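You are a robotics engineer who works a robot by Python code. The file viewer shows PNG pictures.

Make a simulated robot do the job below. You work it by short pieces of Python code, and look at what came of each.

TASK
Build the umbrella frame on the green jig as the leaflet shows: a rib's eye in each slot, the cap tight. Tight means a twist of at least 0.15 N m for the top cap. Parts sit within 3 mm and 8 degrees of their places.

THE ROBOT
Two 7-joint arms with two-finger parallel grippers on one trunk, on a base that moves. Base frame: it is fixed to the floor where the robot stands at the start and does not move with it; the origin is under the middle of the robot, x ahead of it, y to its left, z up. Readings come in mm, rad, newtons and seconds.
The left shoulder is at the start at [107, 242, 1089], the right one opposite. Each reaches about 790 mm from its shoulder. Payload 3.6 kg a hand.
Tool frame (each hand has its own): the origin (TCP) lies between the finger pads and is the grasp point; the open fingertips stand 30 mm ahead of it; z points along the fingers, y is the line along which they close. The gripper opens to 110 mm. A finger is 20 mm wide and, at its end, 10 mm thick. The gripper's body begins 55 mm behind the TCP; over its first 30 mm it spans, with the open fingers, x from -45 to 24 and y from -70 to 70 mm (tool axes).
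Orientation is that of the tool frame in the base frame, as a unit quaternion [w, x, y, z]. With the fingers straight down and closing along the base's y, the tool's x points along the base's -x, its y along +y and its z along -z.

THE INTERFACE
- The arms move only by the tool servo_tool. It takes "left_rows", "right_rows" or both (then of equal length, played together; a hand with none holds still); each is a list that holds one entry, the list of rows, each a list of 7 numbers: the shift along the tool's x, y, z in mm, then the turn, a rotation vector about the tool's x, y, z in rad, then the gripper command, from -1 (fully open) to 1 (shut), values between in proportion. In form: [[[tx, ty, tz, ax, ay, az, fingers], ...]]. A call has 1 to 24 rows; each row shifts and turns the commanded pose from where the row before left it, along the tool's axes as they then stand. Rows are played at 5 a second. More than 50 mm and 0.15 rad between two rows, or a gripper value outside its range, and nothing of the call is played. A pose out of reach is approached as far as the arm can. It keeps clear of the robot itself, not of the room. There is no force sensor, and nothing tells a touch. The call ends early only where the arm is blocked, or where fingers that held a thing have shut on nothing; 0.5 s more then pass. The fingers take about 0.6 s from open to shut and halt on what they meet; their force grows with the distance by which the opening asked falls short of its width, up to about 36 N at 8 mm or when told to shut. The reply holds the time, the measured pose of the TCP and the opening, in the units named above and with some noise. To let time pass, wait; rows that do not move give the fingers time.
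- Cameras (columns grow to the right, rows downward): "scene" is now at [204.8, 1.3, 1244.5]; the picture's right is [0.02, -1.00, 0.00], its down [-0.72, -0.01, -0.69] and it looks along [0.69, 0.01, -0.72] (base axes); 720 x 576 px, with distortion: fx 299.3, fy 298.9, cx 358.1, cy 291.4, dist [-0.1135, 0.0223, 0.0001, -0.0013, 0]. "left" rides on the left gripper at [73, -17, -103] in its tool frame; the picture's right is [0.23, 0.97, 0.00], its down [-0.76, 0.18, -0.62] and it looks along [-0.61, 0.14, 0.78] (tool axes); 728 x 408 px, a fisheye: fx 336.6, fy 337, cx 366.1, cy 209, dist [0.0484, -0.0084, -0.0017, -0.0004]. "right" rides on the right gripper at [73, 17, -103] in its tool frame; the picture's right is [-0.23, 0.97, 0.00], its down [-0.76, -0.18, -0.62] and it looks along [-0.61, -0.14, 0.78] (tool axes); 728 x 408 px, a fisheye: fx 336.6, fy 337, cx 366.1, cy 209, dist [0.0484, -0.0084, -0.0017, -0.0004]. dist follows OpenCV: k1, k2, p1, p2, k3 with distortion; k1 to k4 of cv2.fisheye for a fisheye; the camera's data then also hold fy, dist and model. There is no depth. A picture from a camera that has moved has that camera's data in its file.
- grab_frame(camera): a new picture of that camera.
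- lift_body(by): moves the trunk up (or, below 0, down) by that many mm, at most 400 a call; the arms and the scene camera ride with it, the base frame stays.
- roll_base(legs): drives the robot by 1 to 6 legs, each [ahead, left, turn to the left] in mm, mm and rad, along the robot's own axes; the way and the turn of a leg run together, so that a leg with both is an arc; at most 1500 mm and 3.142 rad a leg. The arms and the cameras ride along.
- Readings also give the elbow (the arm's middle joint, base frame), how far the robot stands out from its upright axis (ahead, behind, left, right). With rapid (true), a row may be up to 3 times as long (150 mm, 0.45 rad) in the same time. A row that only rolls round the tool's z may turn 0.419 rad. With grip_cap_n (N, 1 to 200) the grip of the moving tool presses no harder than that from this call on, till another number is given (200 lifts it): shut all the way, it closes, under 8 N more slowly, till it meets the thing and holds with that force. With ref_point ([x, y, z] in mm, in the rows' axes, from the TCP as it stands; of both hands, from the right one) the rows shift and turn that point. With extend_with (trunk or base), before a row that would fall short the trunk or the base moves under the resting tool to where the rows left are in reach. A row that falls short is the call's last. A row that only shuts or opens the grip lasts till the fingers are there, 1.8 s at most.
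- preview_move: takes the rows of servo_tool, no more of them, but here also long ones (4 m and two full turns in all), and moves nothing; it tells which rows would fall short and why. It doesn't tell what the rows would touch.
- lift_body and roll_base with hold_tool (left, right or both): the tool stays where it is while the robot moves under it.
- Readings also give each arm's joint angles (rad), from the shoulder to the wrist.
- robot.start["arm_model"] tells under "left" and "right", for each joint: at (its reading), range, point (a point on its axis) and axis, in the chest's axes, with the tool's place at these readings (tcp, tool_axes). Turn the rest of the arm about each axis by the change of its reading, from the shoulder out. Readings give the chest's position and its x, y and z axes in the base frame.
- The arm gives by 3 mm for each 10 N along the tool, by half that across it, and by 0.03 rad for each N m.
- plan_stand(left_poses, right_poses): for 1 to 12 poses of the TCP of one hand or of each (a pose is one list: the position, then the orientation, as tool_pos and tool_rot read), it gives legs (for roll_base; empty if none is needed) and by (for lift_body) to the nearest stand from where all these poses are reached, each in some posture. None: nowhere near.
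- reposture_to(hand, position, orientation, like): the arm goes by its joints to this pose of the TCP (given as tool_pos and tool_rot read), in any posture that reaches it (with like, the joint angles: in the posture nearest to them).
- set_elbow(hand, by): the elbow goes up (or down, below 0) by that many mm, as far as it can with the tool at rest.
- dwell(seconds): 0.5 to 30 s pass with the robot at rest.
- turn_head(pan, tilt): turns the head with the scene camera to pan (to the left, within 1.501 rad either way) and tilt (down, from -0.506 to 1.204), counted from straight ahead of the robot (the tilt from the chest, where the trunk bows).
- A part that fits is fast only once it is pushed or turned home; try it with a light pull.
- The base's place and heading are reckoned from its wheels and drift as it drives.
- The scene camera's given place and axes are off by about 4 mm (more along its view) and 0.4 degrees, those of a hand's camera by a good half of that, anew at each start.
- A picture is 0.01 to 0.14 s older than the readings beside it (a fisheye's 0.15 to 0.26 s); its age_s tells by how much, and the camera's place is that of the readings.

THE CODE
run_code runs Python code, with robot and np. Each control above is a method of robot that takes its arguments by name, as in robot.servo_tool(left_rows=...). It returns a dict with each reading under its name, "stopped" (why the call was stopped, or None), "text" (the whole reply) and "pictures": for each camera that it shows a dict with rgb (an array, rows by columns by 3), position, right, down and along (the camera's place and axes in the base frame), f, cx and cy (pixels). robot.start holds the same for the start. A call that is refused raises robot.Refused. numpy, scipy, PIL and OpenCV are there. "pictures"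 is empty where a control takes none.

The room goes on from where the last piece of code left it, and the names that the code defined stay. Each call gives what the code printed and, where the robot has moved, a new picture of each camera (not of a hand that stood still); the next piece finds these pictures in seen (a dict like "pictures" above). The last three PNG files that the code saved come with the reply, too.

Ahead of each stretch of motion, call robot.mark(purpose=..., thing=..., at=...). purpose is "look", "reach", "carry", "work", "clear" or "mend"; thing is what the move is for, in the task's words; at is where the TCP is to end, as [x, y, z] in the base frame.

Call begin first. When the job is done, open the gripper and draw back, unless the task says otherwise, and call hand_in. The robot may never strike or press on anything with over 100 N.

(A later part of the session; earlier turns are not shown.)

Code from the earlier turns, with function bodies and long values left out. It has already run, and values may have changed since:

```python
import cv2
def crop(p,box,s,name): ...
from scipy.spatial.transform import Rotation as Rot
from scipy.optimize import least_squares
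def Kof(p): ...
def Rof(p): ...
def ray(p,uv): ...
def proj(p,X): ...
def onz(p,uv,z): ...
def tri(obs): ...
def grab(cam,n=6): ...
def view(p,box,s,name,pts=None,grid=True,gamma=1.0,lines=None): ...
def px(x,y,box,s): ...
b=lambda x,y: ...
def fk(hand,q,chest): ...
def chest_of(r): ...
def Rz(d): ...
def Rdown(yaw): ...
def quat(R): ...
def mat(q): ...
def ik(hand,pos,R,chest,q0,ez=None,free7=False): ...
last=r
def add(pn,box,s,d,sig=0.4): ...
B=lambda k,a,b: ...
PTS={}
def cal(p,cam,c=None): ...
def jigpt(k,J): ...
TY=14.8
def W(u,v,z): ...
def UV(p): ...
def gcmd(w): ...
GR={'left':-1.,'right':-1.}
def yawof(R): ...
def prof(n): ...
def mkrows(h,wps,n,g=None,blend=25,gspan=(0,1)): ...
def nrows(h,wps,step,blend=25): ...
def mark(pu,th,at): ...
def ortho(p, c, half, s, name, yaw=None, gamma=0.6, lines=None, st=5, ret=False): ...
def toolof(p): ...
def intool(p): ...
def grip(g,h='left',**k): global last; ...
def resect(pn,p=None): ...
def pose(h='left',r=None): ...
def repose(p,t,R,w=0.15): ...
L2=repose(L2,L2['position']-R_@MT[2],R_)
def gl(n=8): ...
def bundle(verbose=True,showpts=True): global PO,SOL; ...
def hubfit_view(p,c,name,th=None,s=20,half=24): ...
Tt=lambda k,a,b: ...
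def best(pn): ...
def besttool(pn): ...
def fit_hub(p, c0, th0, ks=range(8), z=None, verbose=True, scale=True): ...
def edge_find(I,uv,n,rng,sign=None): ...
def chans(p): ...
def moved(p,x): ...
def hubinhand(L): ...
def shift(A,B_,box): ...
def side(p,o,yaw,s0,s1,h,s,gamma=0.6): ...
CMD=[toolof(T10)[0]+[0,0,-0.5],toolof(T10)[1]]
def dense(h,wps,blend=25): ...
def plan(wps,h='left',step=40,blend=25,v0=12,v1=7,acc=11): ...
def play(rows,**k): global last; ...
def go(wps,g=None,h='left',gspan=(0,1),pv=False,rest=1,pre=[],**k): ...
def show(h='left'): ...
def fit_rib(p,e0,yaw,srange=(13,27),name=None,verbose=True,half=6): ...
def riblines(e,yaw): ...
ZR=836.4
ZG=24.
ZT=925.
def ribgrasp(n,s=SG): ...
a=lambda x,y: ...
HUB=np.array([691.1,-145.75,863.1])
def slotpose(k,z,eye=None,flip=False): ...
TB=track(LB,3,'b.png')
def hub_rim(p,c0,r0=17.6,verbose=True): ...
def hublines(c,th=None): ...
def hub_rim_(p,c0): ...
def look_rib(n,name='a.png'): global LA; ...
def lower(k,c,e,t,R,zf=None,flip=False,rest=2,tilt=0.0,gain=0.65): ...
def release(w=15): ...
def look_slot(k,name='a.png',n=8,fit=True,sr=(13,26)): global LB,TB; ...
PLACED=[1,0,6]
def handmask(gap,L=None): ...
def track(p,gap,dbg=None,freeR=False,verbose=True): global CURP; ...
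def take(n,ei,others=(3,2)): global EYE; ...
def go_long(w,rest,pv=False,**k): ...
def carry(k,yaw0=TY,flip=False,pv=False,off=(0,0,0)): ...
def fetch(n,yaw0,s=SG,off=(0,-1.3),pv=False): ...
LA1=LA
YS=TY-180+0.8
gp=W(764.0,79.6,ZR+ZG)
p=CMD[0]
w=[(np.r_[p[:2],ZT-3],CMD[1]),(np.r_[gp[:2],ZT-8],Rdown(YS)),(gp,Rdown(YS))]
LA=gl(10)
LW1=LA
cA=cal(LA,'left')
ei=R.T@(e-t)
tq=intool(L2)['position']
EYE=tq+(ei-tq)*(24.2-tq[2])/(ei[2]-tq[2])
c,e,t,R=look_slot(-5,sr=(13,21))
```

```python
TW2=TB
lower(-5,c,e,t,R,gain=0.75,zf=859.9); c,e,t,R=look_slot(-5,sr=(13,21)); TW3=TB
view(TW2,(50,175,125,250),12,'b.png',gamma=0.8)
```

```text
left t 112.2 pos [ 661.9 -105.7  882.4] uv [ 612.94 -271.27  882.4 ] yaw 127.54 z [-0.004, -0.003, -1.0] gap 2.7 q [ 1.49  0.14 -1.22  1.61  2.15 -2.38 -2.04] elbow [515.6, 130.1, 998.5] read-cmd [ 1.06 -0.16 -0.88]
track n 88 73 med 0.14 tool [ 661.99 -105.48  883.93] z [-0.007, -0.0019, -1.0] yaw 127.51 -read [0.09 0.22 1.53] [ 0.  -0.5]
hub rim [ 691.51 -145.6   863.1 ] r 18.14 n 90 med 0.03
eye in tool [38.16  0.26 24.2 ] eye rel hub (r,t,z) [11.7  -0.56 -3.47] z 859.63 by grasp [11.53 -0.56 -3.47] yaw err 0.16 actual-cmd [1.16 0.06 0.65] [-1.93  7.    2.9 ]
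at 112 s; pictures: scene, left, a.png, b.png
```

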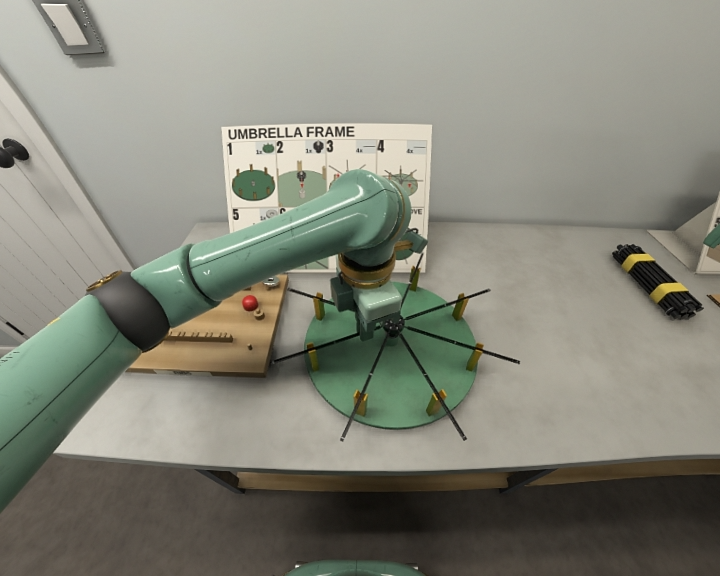

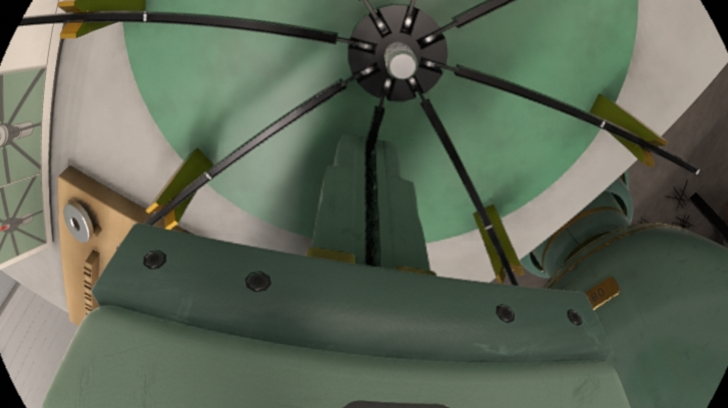

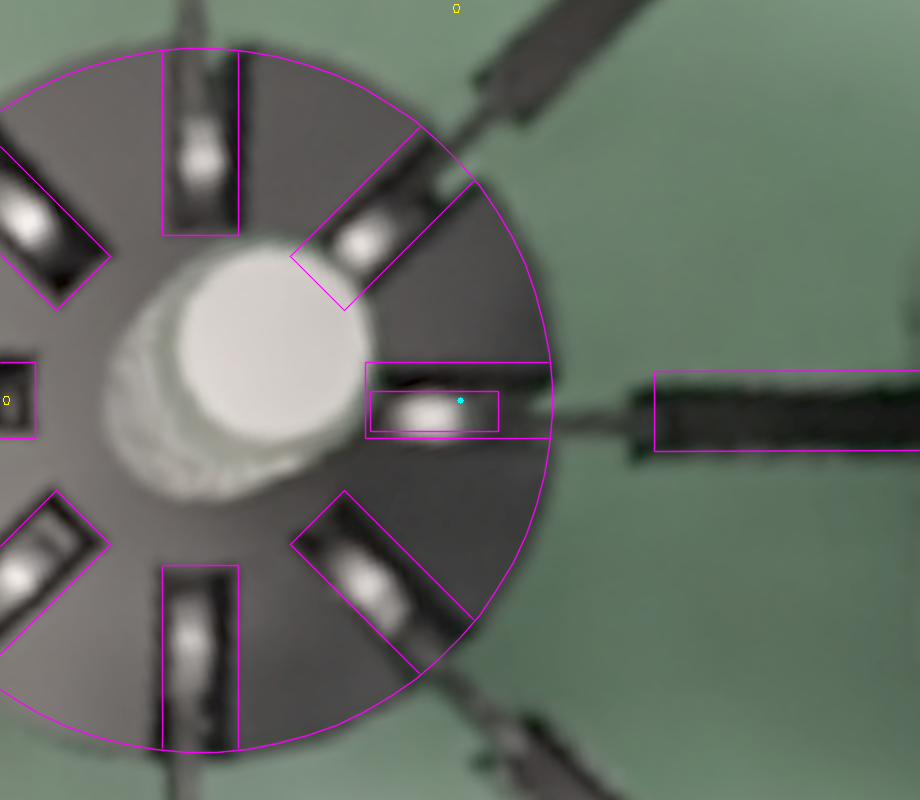

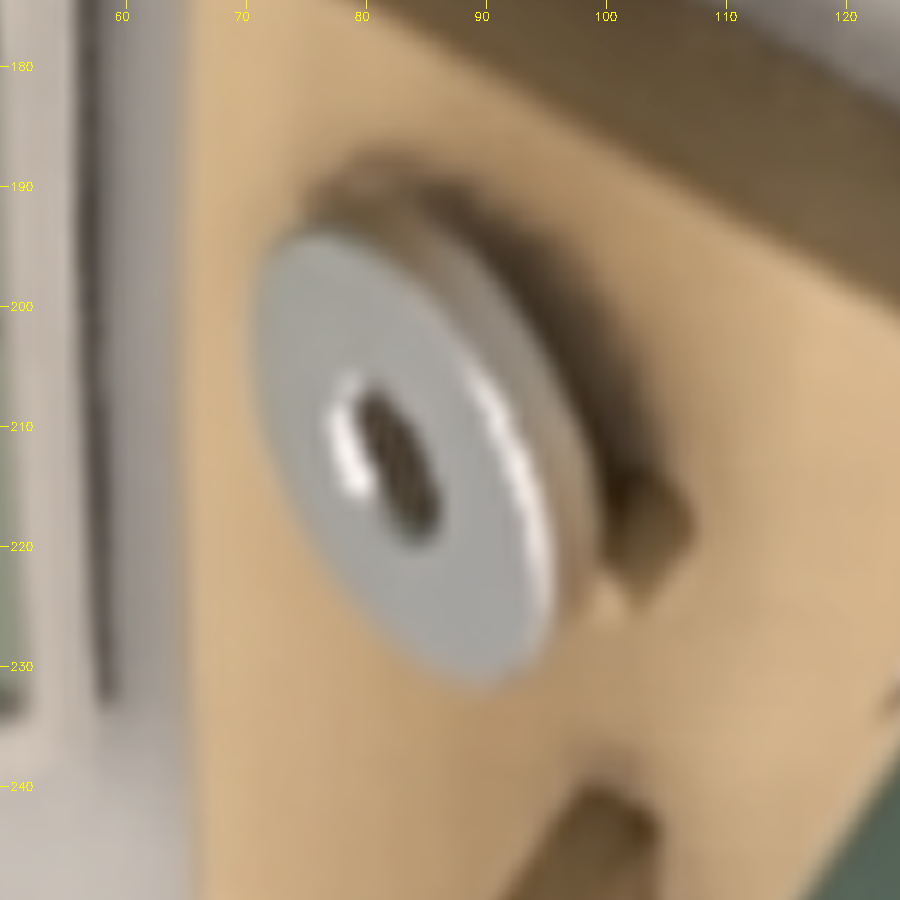

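```python
WV=[(cal(LW1,'left'),[px(*q,(570,170),11) for q in [(615,258),(665,280),(700,335),(716,420),(707,510),(675,610),(625,700),(560,765),(480,808),(400,820),(340,790),(300,735),(300,630),(327,520),(385,425),(450,340),(530,285)]],1.5),
(cal(TW2,'left'),[px(*q,(50,175),12) for q in [(320,225),(272,250),(250,330),(260,420),(290,510),(340,600),(410,668),(480,692),(530,670),(556,600),(546,500),(510,400),(460,325),(390,252)]],0.7),
(best('L5'),[px(*q,(500,140),5.8) for q in [(185,805),(200,825),(250,833),(310,824),(350,800),(364,775),(350,755),(300,750),(240,758),(200,778)]],0.7),
(best('L1'),[px(*q,(215,20),4.8) for q in [(77,785),(88,815),(115,835),(155,843),(185,832),(190,805),(170,778),(135,761),(100,758)]],0.7)]
def fit_circle(WV,c0,n0=(0,0)):
    def f(x):
        c=x[:3]; n=np.r_[x[3:5],1]; n/=np.linalg.norm(n); res=[]
        for i,(p,uv,sg) in enumerate(WV):
            d=ray(p,uv); o=p['position']+x[6+3*i:9+3*i]; X=o+d*(((c-o)@n)/(d@n))[:,None]; Y=c+(X-c)/np.linalg.norm(X-c,axis=1)[:,None]*x[5]
            tn=np.cross(n,Y-c); m=np.cross(tn,d); m/=np.linalg.norm(m,axis=1)[:,None]
            res+=[((X-Y)*m).sum(1)/np.linalg.norm(c-o)*337/0.4,x[6+3*i:9+3*i]/sg]
        return np.concatenate(res)
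    s=least_squares(f,np.r_[c0,n0,18,np.zeros(3*len(WV))]); x=s.x; n=np.r_[x[3:5],1]; n/=np.linalg.norm(n)
    print('c',x[:3],UV(x[:3]),'n',UV(n).round(3).tolist(),'tilt %.1f az %.1f r %.2f rms %.2f'%(np.degrees(np.arccos(n[2])),np.degrees(np.arctan2(n[1],n[0])),x[5],np.sqrt((s.fun**2).mean())),x[6:])
    return x[:3],n,x[5]
WC,WN,WR=fit_circle(WV,PTS['washer'],(0.3,0))
print(UV(onz(best('L5'),px(445,735,(500,140),5.8),817)),UV(onz(cal(LW1,'left'),px(937,160,(570,170),11),815.5)))
```

```text
c [759.01 114.76 828.04] [763.15 -82.93 828.04] n [0.276, -0.076, 0.958] tilt 16.6 az -0.6 r 17.80 rms 0.93 [-0.54  0.1   0.08 -0.27 -0.18 -0.71 -0.2   0.04  0.25  0.59  0.12  0.45]
[752.76 -39.49 817.  ] [ 791.23 -111.84  815.5 ]
at 112 s; pictures: none, as the robot has not moved
```

```python
def Rn(n,yaw):
    z=-np.array(n); y=Rz(yaw)@[0,1,0]; y=y-z*(y@z); y/=np.linalg.norm(y); return np.c_[np.cross(y,z),y,z]
PLACED.append(3); release(15)
RW=Rn(WN,-0.6); gW=WC+WN*25.0; pre=gW+WN*24; p=CMD[0].copy(); top=gW+WN*70
a_=np.r_[p[:2],ZT]; mid=(a_+top)/2+[0,0,4]
w=[(a_,CMD[1]),(mid,Rdown(-122)),(top,RW),(pre,RW)]
go(w[:2],pv=True,step=41.5)
R_=Rdown(-122); R0_=CMD[1]
print(robot.preview_move(left_rows=[[[*map(float,R0_.T@(mid-p)),*map(float,Rot.from_matrix(R0_.T@R_).as_rotvec()),0.],[*map(float,R_.T@(gW-mid)),*map(float,Rot.from_matrix(R_.T@RW).as_rotvec()),0.]]])['text'])
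mark('reach','washer',gW)
go(w[:2],rest=0,step=41.5,blend=22,v1=50)
go(w[2:],rest=2,step=41.5,blend=22,v0=45,g=gcmd(46),gspan=(0,0.4))
LW=gl(10); cW=cal(LW,'left')
circ=lambda c,n,r_:[c+r_*(Rn(n,0)@[np.cos(a_),np.sin(a_),0]) for a_ in np.linspace(0,2*np.pi,60)]
view(LW,(300,85,430,205),9,'a.png',gamma=0.8,lines=[circ(WC,WN,WR)])
SB=grab('scene',8); view(SB,(265,240,535,450),4.8,'c.png',gamma=0.7)
```

```text
gap 14.7
18 every row is in reach
every row is in reach
left t 116.4 pos [724.9   6.  924.8] uv [ 702.38 -179.37  924.8 ] yaw -121.85 z [-0.005, -0.003, -1.0] gap 14.7 q [ 1.83  0.34 -1.51  1.39  2.25 -2.02 -0.65] elbow [504.5, 190.7, 1094.5] read-cmd [ 1.39  1.53 -1.24]
left t 119.9 pos [778.1 104.1 917.6] uv [778.88 -98.12 917.6 ] yaw -12.14 z [-0.268, 0.025, -0.963] gap 47.0 q [ 1.84 -0.04 -1.61  0.25  2.48 -2.36  0.7 ] elbow [542.1, 82.0, 1097.0] read-cmd [  5.08 -10.52  42.61]
at 120 s; pictures: scene, left, a.png, c.png
```

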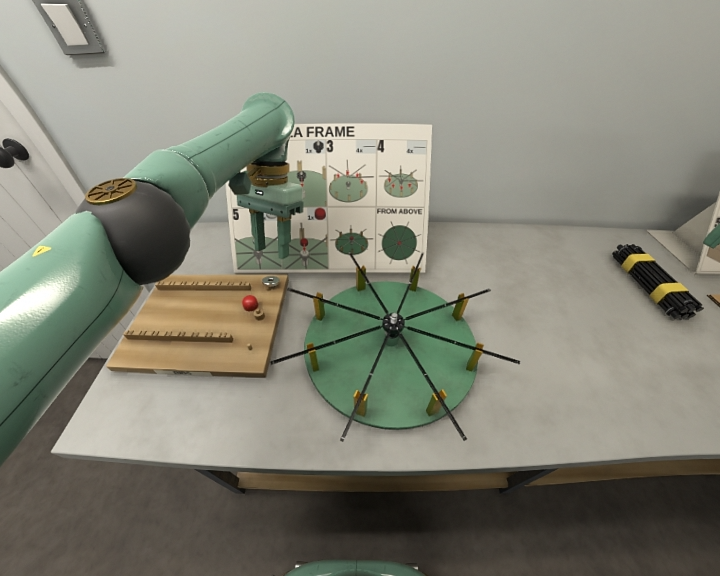

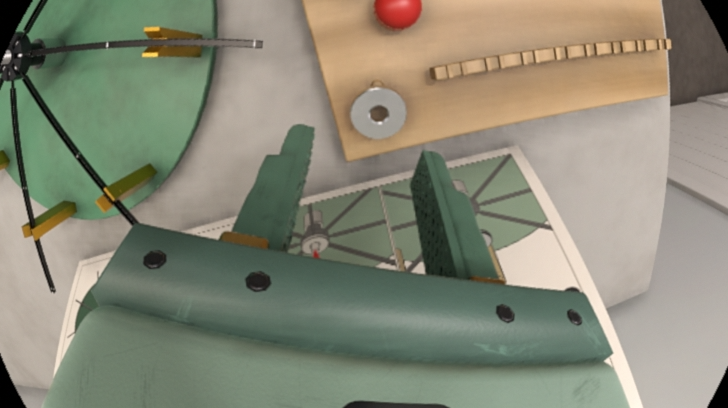

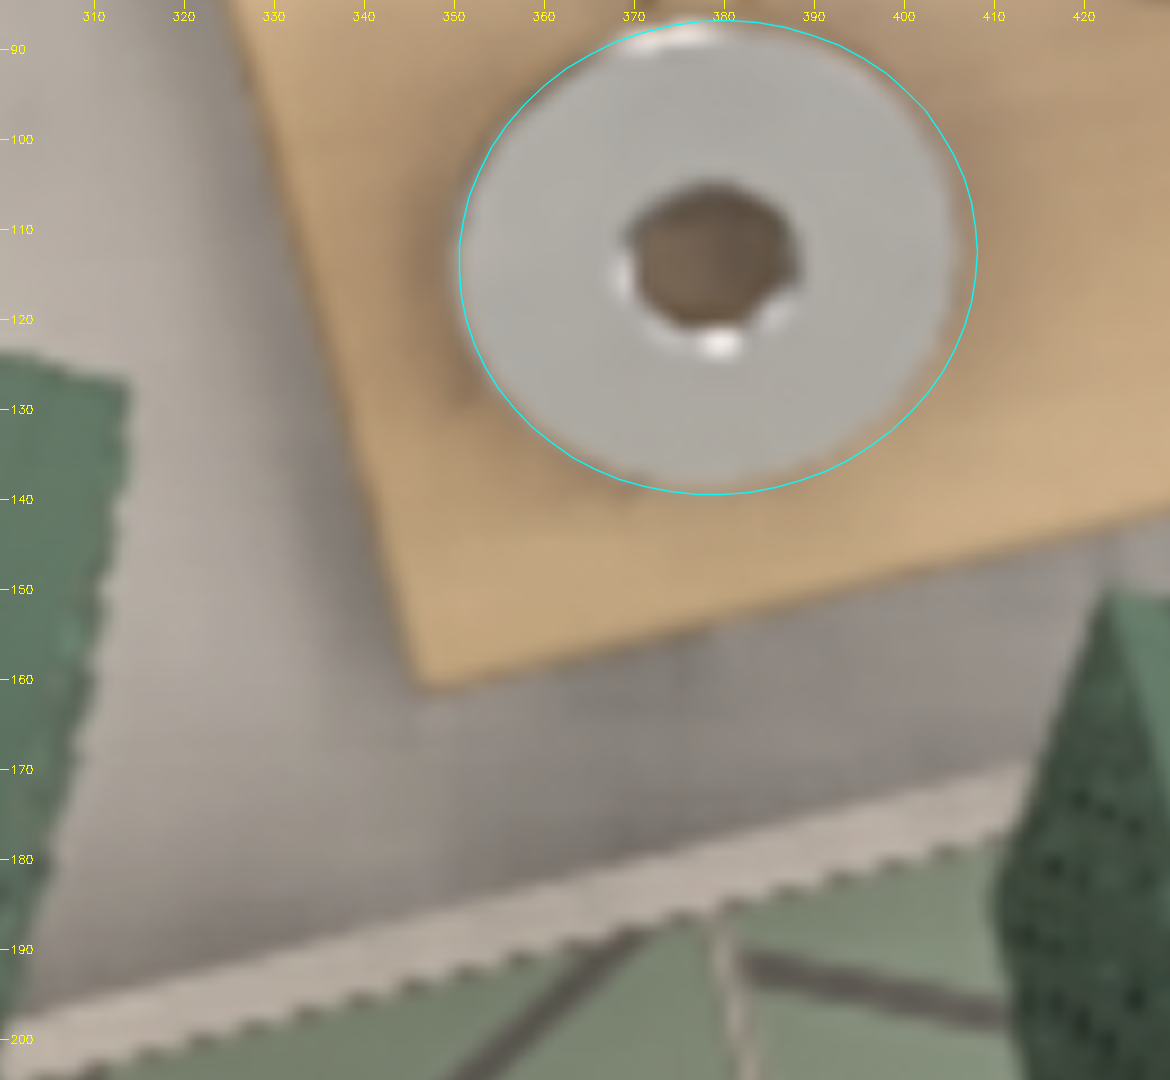

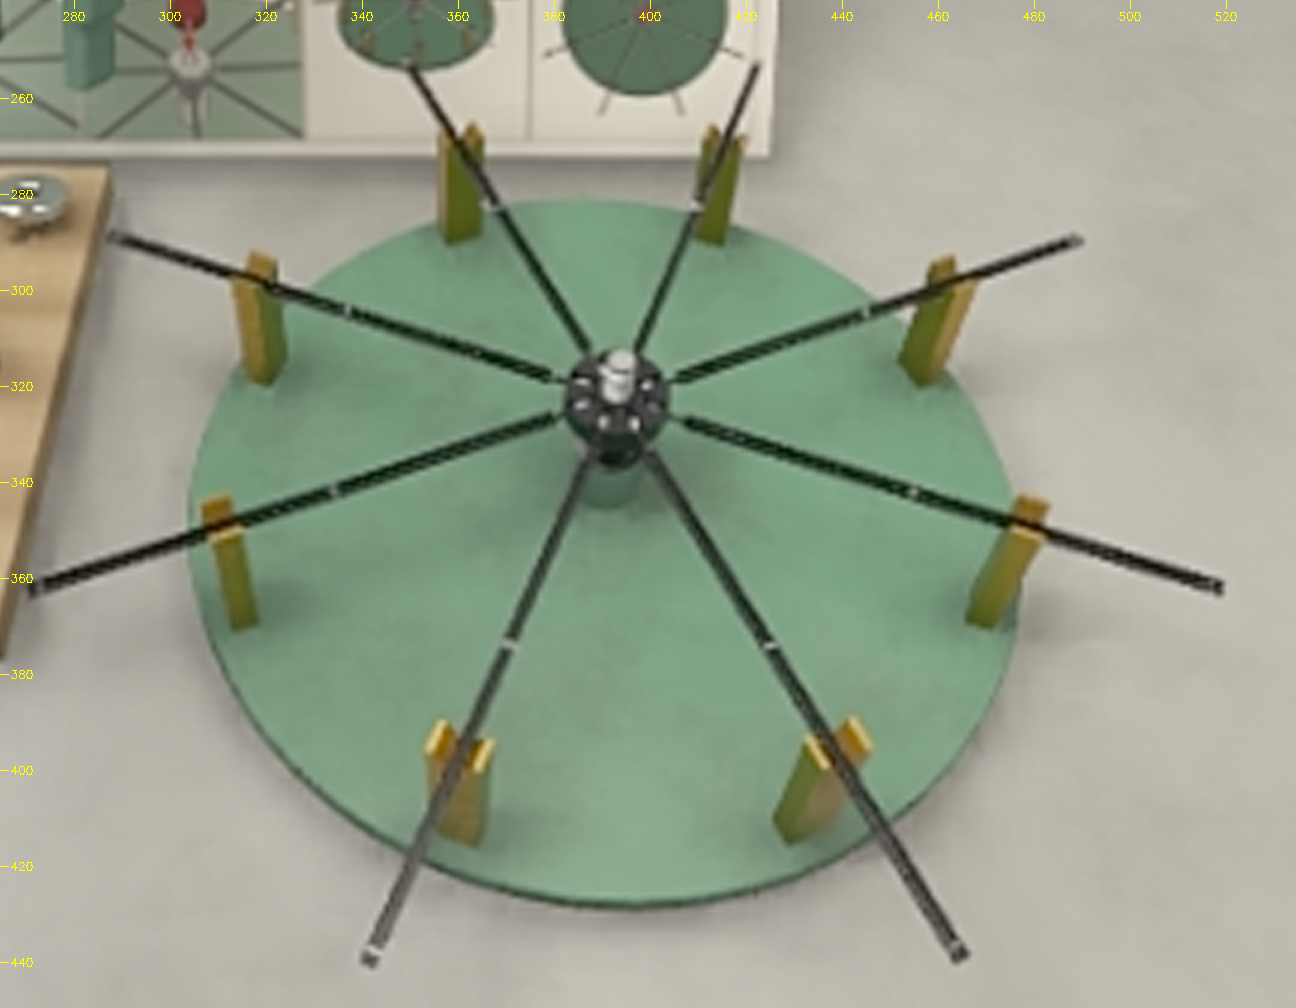

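```python
print(last['text'])
CMD[0],CMD[1]=pose()
go([(gW+WN*45,RW),(gW,RW)],pv=True,step=20)
print(ik('left',gW,RW,chest_of(last),np.array(last['left_joint angles'])),ik('left',pre,RW,chest_of(last),np.array(last['left_joint angles'])))
```

```text
time_s: 119.9
left_tool_pos: [778.1, 104.1, 917.6]
left_tool_rot: [-0.136, 0.107, 0.985, -0.002]
left_finger_gap: 47.0
left_joint angles: [1.845, -0.04, -1.609, 0.25, 2.484, -2.363, 0.703]
left_elbow: [542.1, 82.0, 1097.0]
left hand out of reach, approached as far as the arm can: row 15 (row 15: the arm is stretched; short by 9.0 mm and 0.122 rad)
right_tool_pos: [650.3, -500.4, 1119.1]
right_tool_rot: [-0.001, 0.341, 0.94, 0.0]
right_finger_gap: 110.2
right_joint angles: [2.904, 1.311, -2.039, 1.976, -2.21, 2.679, -2.615]
right_elbow: [483.2, -697.6, 1174.4]
left joints allow a turn about the tool's z of: [3.84, -2.269]
trunk travel left (down, up): [-207.0, 556.0]
robot x, y, heading: [186.5, -217.7, 0.254]
stands out: [762.0, 327.0, 297.0, 607.0]
chest position: [272.1, -195.4, 1094.2]
chest axes: [[0.9391, 0.2415, -0.2443], [-0.2489, 0.9685, 0.0003], [0.2367, 0.0605, 0.9697]]
head pan, tilt: [0.016, 0.805]
7 left hand would fall short: row 3 (row 3: the arm is stretched; short by 10.0 mm and 0.07 rad; another posture of the arm reaches the last pose; with extend_with the robot looks for a place from which the rows are in reach)
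(array([ 1.74,  0.09, -1.66,  0.47,  2.42, -2.18,  0.88]), np.float64(0.0027490210691267277), array([ 532.55,  121.09, 1063.9 ])) (array([ 1.77,  0.  , -1.64,  0.28,  2.45, -2.26,  0.83]), np.float64(0.002606745786714447), array([ 539.  ,   93.53, 1073.72]))
at 120 s; pictures: scene
```

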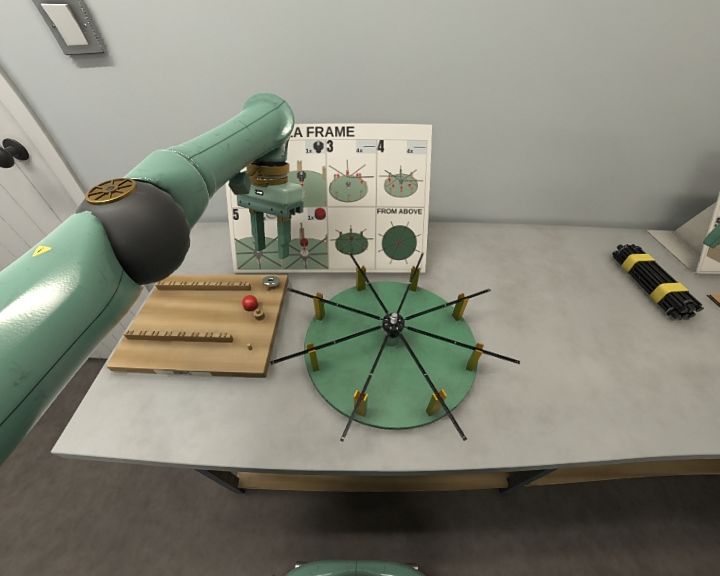

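```python
print(robot.preview_move(left_rows=[[[0,0,0,0,0,0,GR['left']]]])['text'])
pre=gW+[0,0,20]
go([(gW+[0,-3,42],RW),(pre,RW),(gW,RW)],pv=True,step=20)
go([(pre,RW)],pv=True,step=20)
_play=play
def play(rows,**k):
    _play(rows,**k)
    if 'out of reach' in last['text'] or 'short by' in last['text']: print(last['text']); raise RuntimeError('short')
```

```text
every row is in reach
7 every row is in reach
5 every row is in reach
at 120 s; pictures: scene
```

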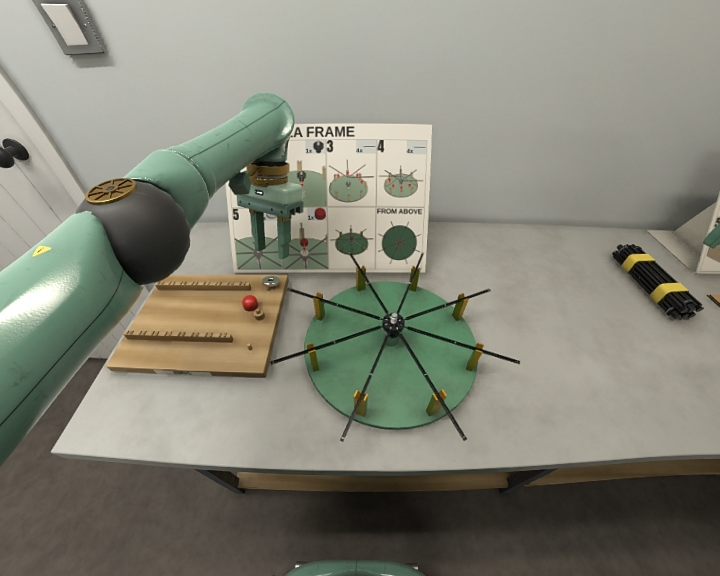

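```python
pre=gW+[1,0,15]
go([(pre,RW)],step=20,rest=2)
LW=gl(10); cW=cal(LW,'left'); print(LW['stated'][0])
view(LW,(300,85,430,205),9,'a.png',gamma=0.8,lines=[circ(WC,WN,WR)])
```

```text
left t 121.3 pos [768.6 114.7 868.1] uv [772.4  -85.44 868.1 ] yaw -0.86 z [-0.285, 0.01, -0.959] gap 47.0 q [ 1.77  0.09 -1.63  0.46  2.43 -2.23  0.91] elbow [530.2, 121.0, 1073.2] read-cmd [1.44 0.01 1.11]
[767.39 115.26 868.51]
at 121 s; pictures: scene, left, a.png
```

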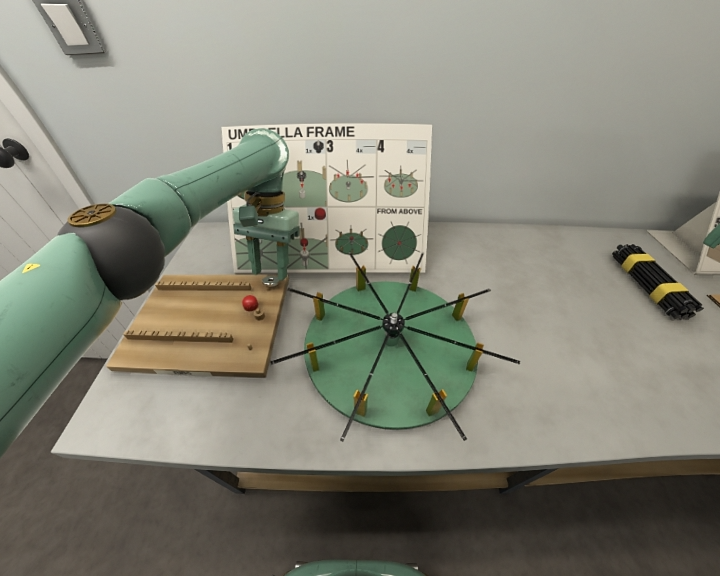

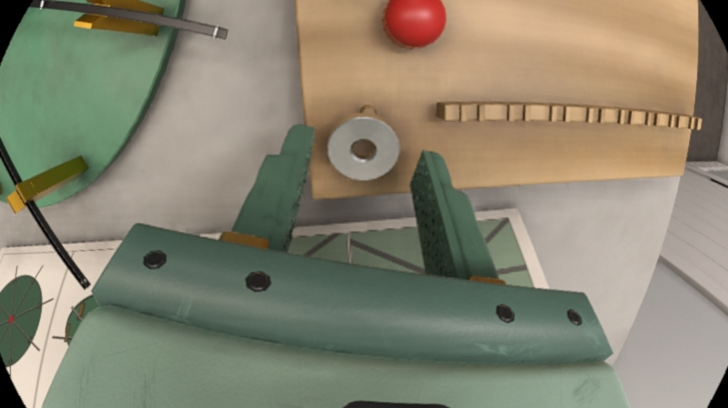

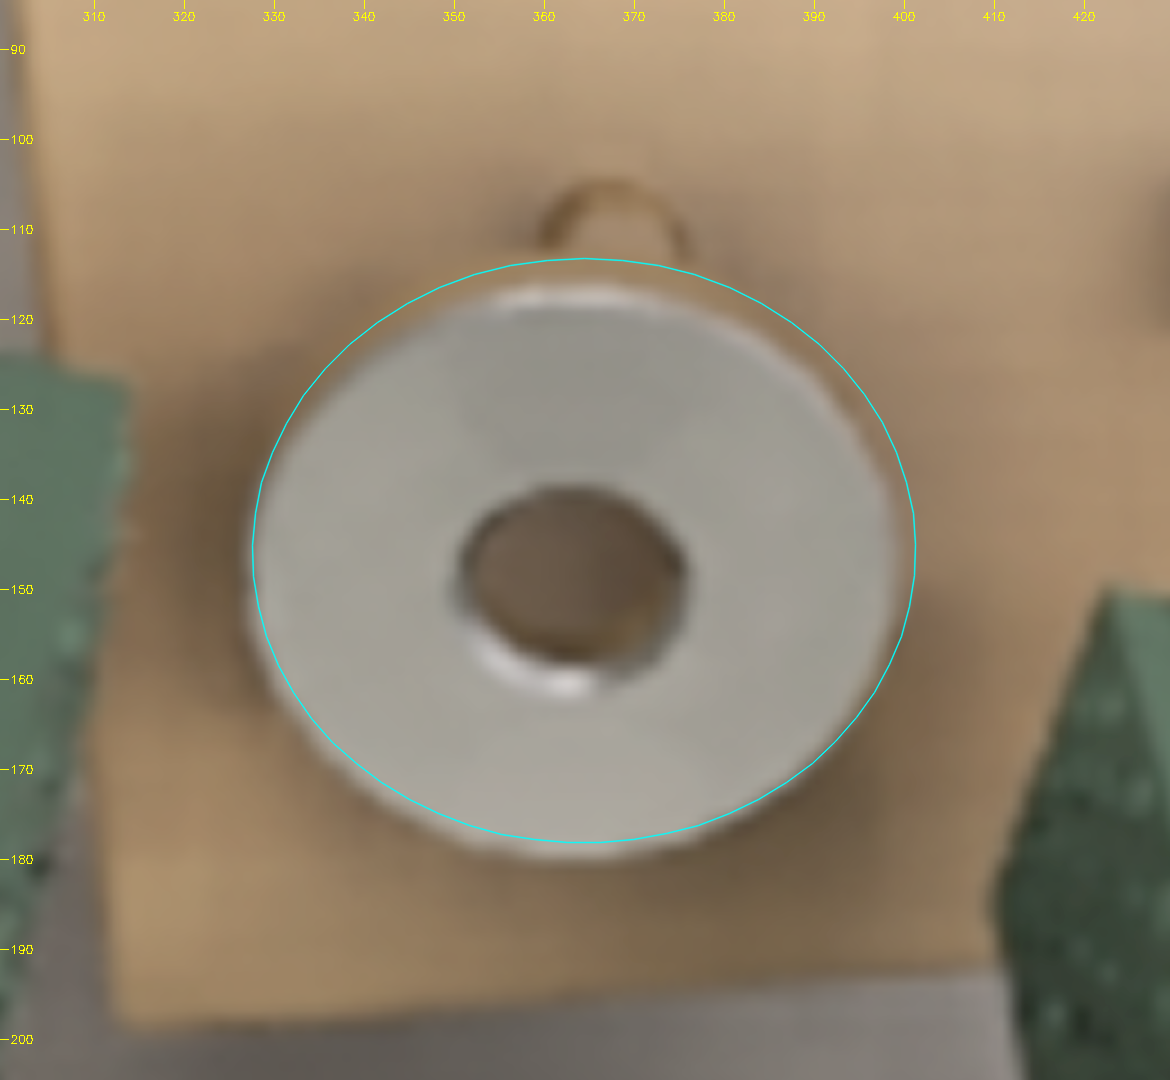

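```python
ortho(cW,W(745,56,837.4),(12,105),6.5,'a.png',st=5)
def fit_disc(p,c,n,r_,ch,rng=4,fixr=None):
    Rr=Rn(n,0); a=np.linspace(0,2*np.pi,90,endpoint=False); e=np.c_[np.cos(a),np.sin(a),0*a]@Rr.T; c=np.array(c,float)
    for it in range(3):
        X=c+e*r_; uv=proj(p,X); m=proj(p,X+e*0.3)-uv; m/=np.linalg.norm(m,axis=1)[:,None]; o,gm,ok=edge_find(ch,uv,m,rng); ok&=gm>0.3*np.median(gm)
        d=ray(p,(uv+o[:,None]*m)[ok]); Y=((p['position']+d*(((c-p['position'])@n)/(d@n))[:,None]-c)@Rr)[:,:2]
        s=least_squares(lambda x:(np.linalg.norm(Y-x[:2],axis=1)-x[2])/0.15,[0,0,r_],loss='cauchy'); c=c+Rr@np.r_[s.x[:2],0]; r_=s.x[2]
    print('disc',c,'r %.2f n %d med %.2f'%(r_,ok.sum(),0.15*np.median(np.abs(s.fun)))); return c,r_
grey=lambda p:cv2.GaussianBlur(p['rgb'][...,2].astype(np.float32),(0,0),0.6)
wc,_=fit_disc(cW,WC,WN,17.5,grey(cW),5); t,R=toolof(LW); print('in tool',R.T@(wc-t))
view(LW,(370,0,460,60),10,'b.png',gamma=0.8)
```

```text
disc [758.95 115.18 828.06] r 17.42 n 90 med 0.09
in tool [-2.32 -0.01 41.14]
at 121 s; pictures: a.png, b.png
```

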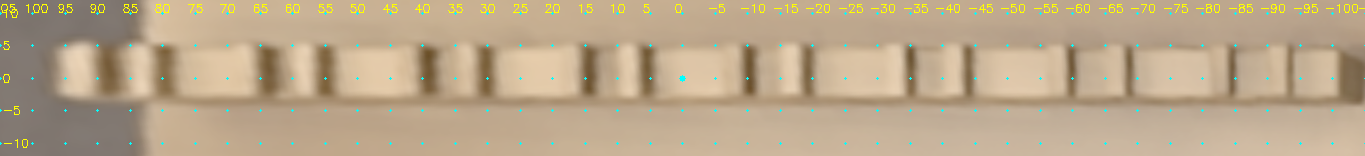

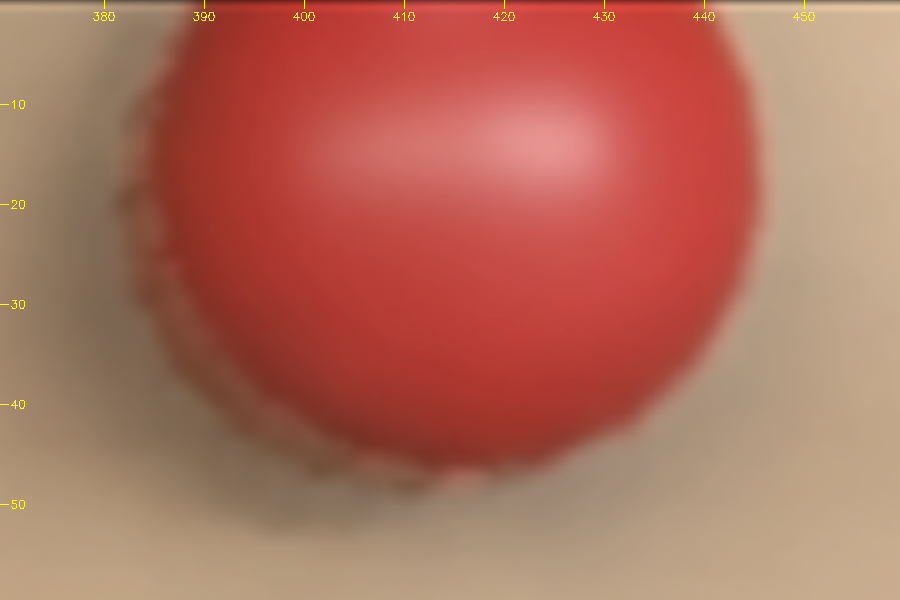

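```python
q=CMD[0]+CMD[1]@[-2.6,0.0,16.9]
go([(q,CMD[1])],step=7,v0=6,v1=4,acc=5,rest=0)
play({'left':[[0,0,0,0,0,0,1]]},grip_cap_n=20); show()
LW2=gl(10); cW=cal(LW2,'left'); t,R=toolof(LW2)
wc,_=fit_disc(intool(LW2),[0,0,25],np.array([0,0,-1.]),17.5,grey(cW),5)
view(LW2,(300,100,430,220),9,'a.png',gamma=0.8)
SB=grab('scene',8); view(SB,(240,250,300,305),14,'c.png',gamma=0.7)
```

```text
left t 122.6 pos [764.5 114.2 851.3] uv [768.31 -84.88 851.3 ] yaw -0.86 z [-0.285, 0.01, -0.959] gap 47.0 q [ 1.74  0.1  -1.63  0.48  2.39 -2.19  0.89] elbow [528.8, 123.6, 1064.0] read-cmd [-0.32 -0.51  1.24]
left t 123.7 pos [764.7 113.9 851.6] uv [768.43 -85.22 851.6 ] yaw -0.86 z [-0.285, 0.01, -0.959] gap 33.0 q [ 1.74  0.09 -1.63  0.47  2.4  -2.19  0.89] elbow [528.9, 121.4, 1061.5] read-cmd [-0.12 -0.81  1.54]
disc [ 0.11  0.14 25.  ] r 17.55 n 86 med 0.11
at 124 s; pictures: scene, left, a.png, c.png
```

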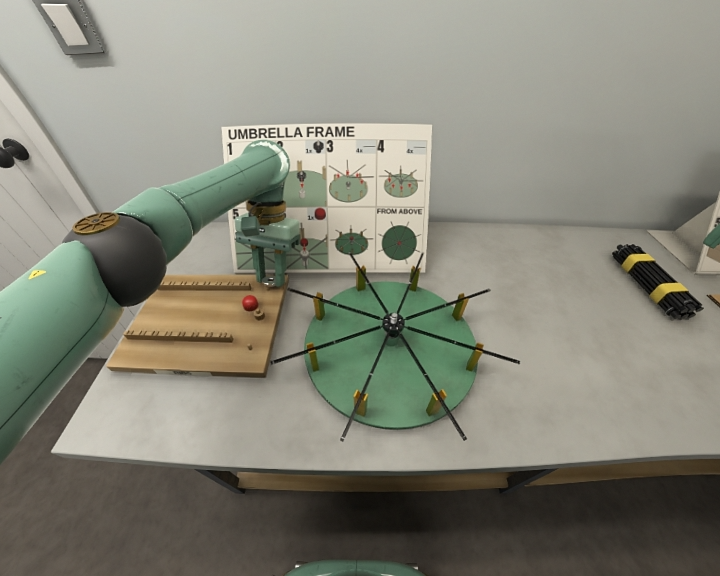

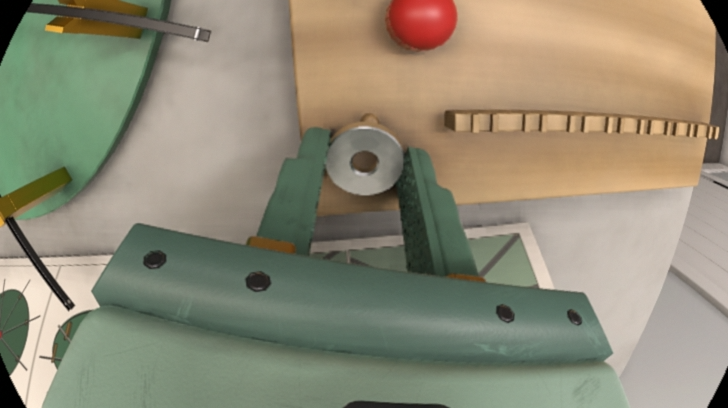

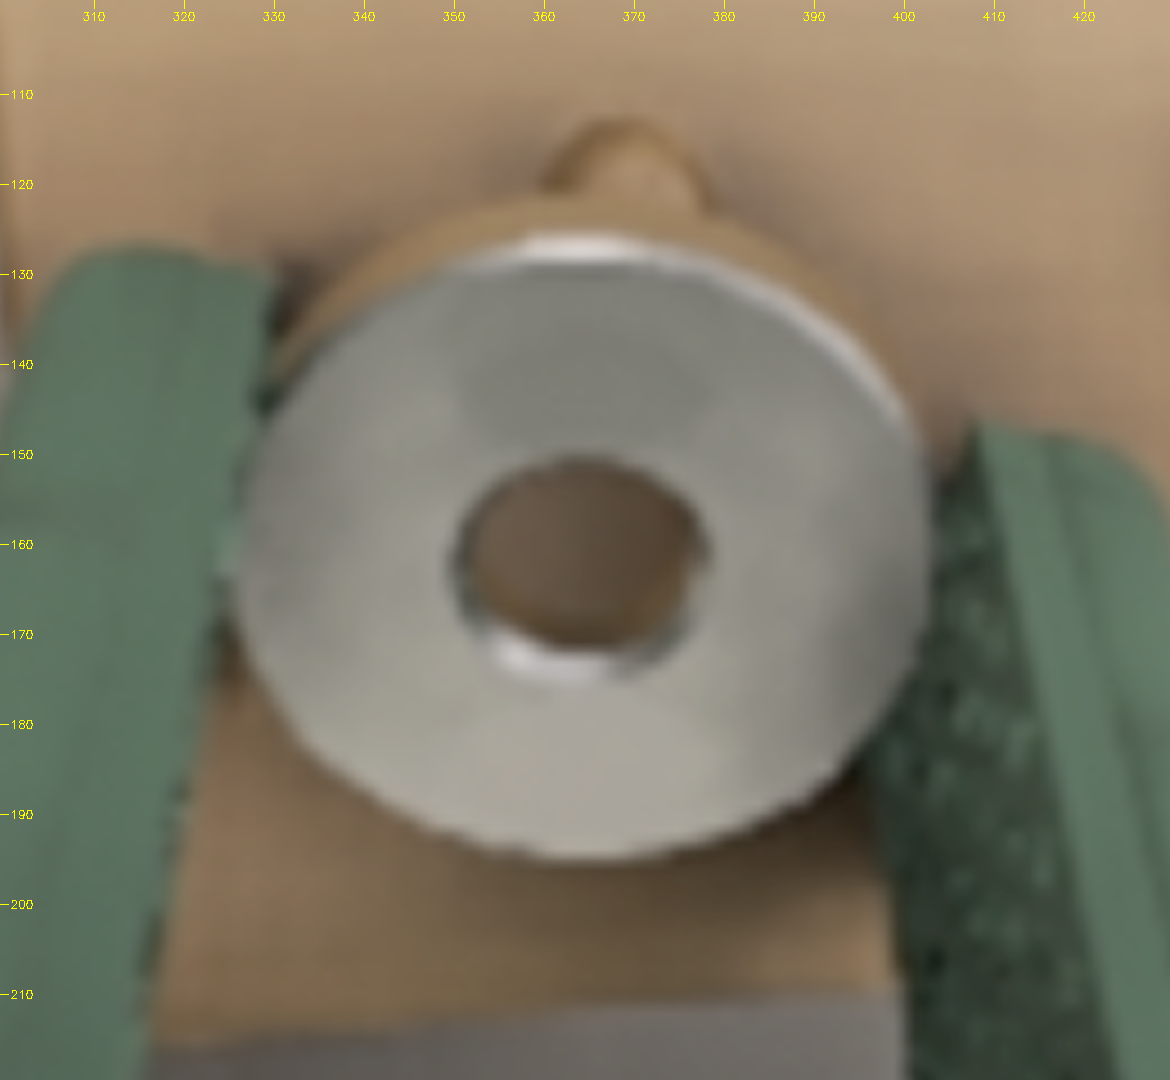

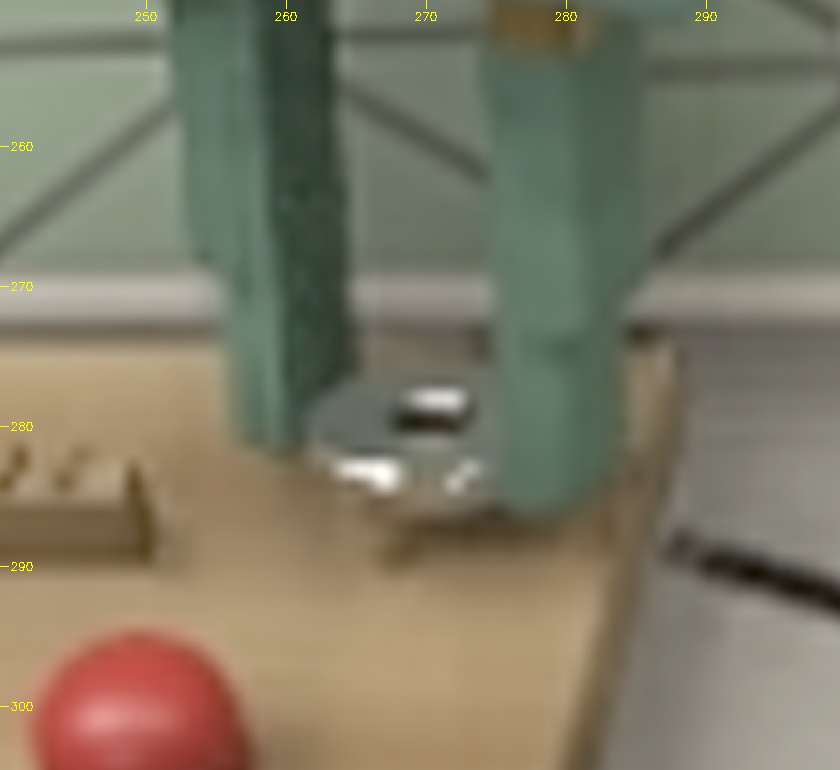

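```python
HUB[:2]=[691.15,-146.0]; p=CMD[0].copy()
# the command frame was re-based on a noisy reading at the short row
hov=np.r_[HUB[:2],917]+[-0.5,0.8,-1.0]
w=[(p+[-3,0,25],CMD[1]),(p+[-22,0,82],Rdown(2)),(np.r_[hov[:2],935],Rdown(TY)),(hov,Rdown(TY))]
go(w,pv=True,step=35,blend=20,v0=6)
mark('carry','washer onto the hub stud',np.r_[HUB[:2],893])
go(w,step=35,blend=20,v0=6,rest=2)
LB=gl(10); TB=track(LB,33); c_=cal(TB,'left'); t,R=toolof(TB); print('actual-cmd',t-CMD[0],1000*Rot.from_matrix(R@CMD[1].T).as_rotvec())
wc,_=fit_disc(intool(LB),[0,0,25],np.array([0,0,-1.]),17.5,grey(LB),5)
ortho(c_,HUB,35,14,'a.png',lines=hublines(HUB),st=100)
SB=grab('scene',8); view(SB,(355,280,435,355),12,'c.png',gamma=0.7)
```

```text
15 every row is in reach
left t 127.2 pos [ 690.  -146.2  917.2] uv [ 629.76 -317.61  917.2 ] yaw 14.95 z [-0.001, 0.006, -1.0] gap 32.7 q [ 2.    0.01 -1.74  1.39  2.31 -1.74  1.89] elbow [537.2, 94.5, 1143.3] read-cmd [-0.65 -1.    1.2 ]
track n 67 61 med 0.07 tool [ 690.98 -146.19  917.26] z [0.0022, 0.0063, -1.0] yaw 14.39 -read [0.98 0.01 0.06] [ 0.   -0.23]
actual-cmd [ 0.33 -0.99  1.26] [ 6.27 -2.15 -7.11]
disc [-0.2   0.17 25.  ] r 17.13 n 85 med 0.20
at 127 s; pictures: scene, left, a.png, c.png
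```

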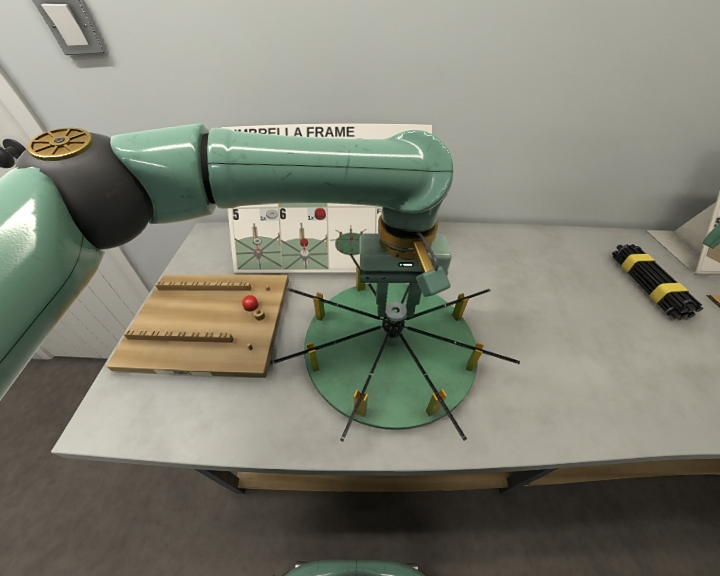

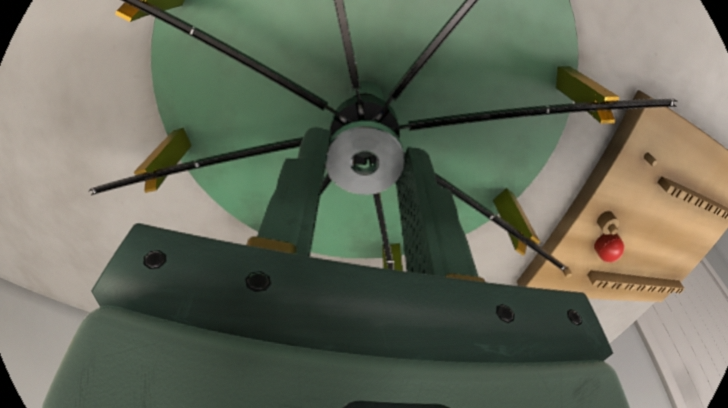

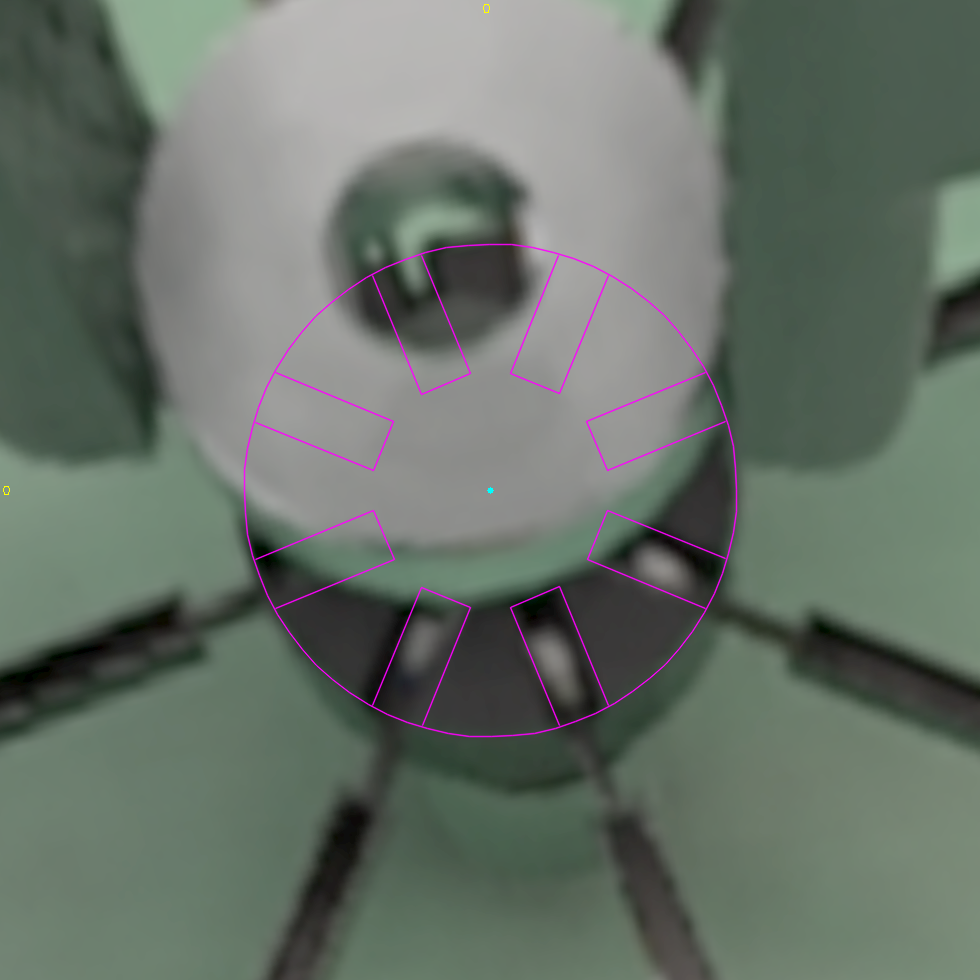

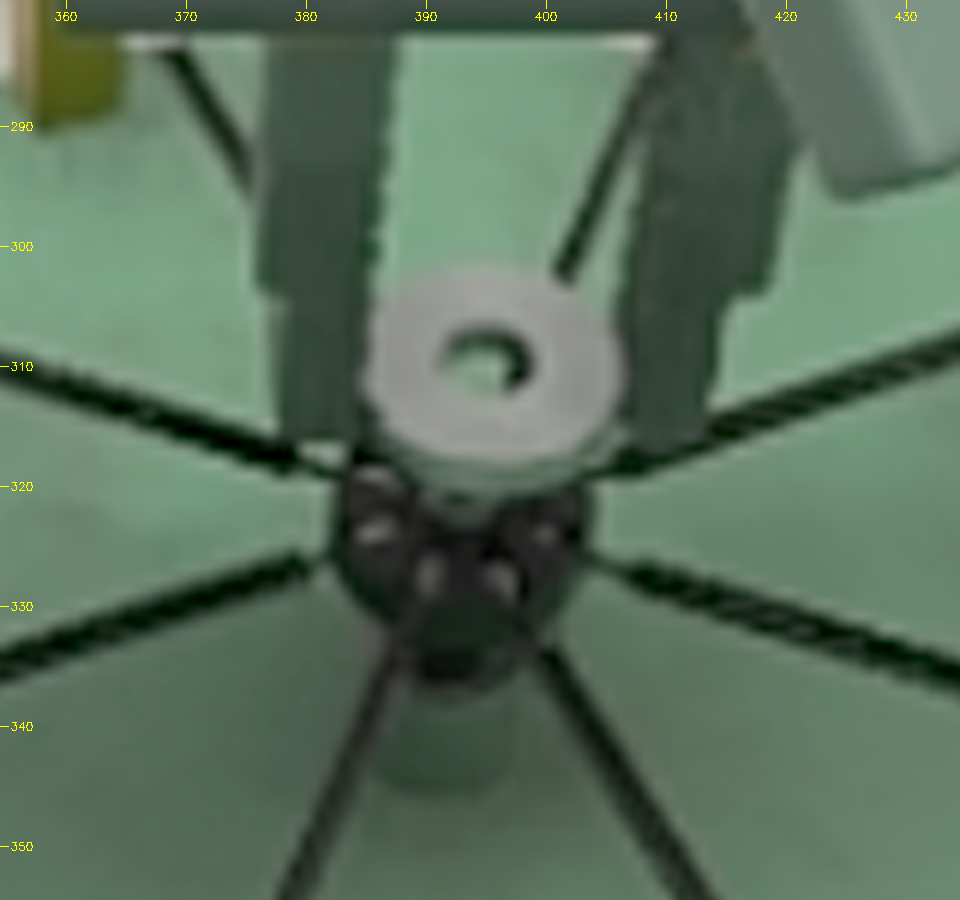

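```python
p=CMD[0].copy()
go([(p+[0.3,0,-2],CMD[1]),(p+[0.3,0,-23.9],CMD[1])],step=5,blend=0.5,v0=4,v1=3,acc=3,rest=2)
LB=gl(10); TB=track(LB,33); c_=cal(TB,'left'); t,R=toolof(TB); print('actual-cmd',t-CMD[0])
wc,_=fit_disc(intool(LB),[0,0,25],np.array([0,0,-1.]),17.5,grey(LB),5)
ortho(c_,HUB,35,14,'a.png',lines=hublines(HUB)[-1:],st=100)
SB=grab('scene',8); view(SB,(355,280,435,355),12,'c.png',gamma=0.7)
```

```text
left t 128.9 pos [ 690.7 -144.8  894.6] uv [ 630.8  -316.43  894.6 ] yaw 14.70 z [-0.0, 0.002, -1.0] gap 32.7 q [ 1.95  0.01 -1.76  1.39  2.25 -1.7   1.88] elbow [534.1, 97.1, 1124.8] read-cmd [-0.25  0.4   2.5 ]
track n 62 69 med 0.09 tool [ 691.22 -145.7   894.45] z [0.002, 0.0024, -1.0] yaw 14.79 -read [ 0.52 -0.9  -0.15] [ 0.   -0.26]
actual-cmd [ 0.27 -0.5   2.35]
disc [ 0.44  0.13 25.  ] r 17.49 n 78 med 0.26
at 129 s; pictures: scene, left, a.png, c.png
```

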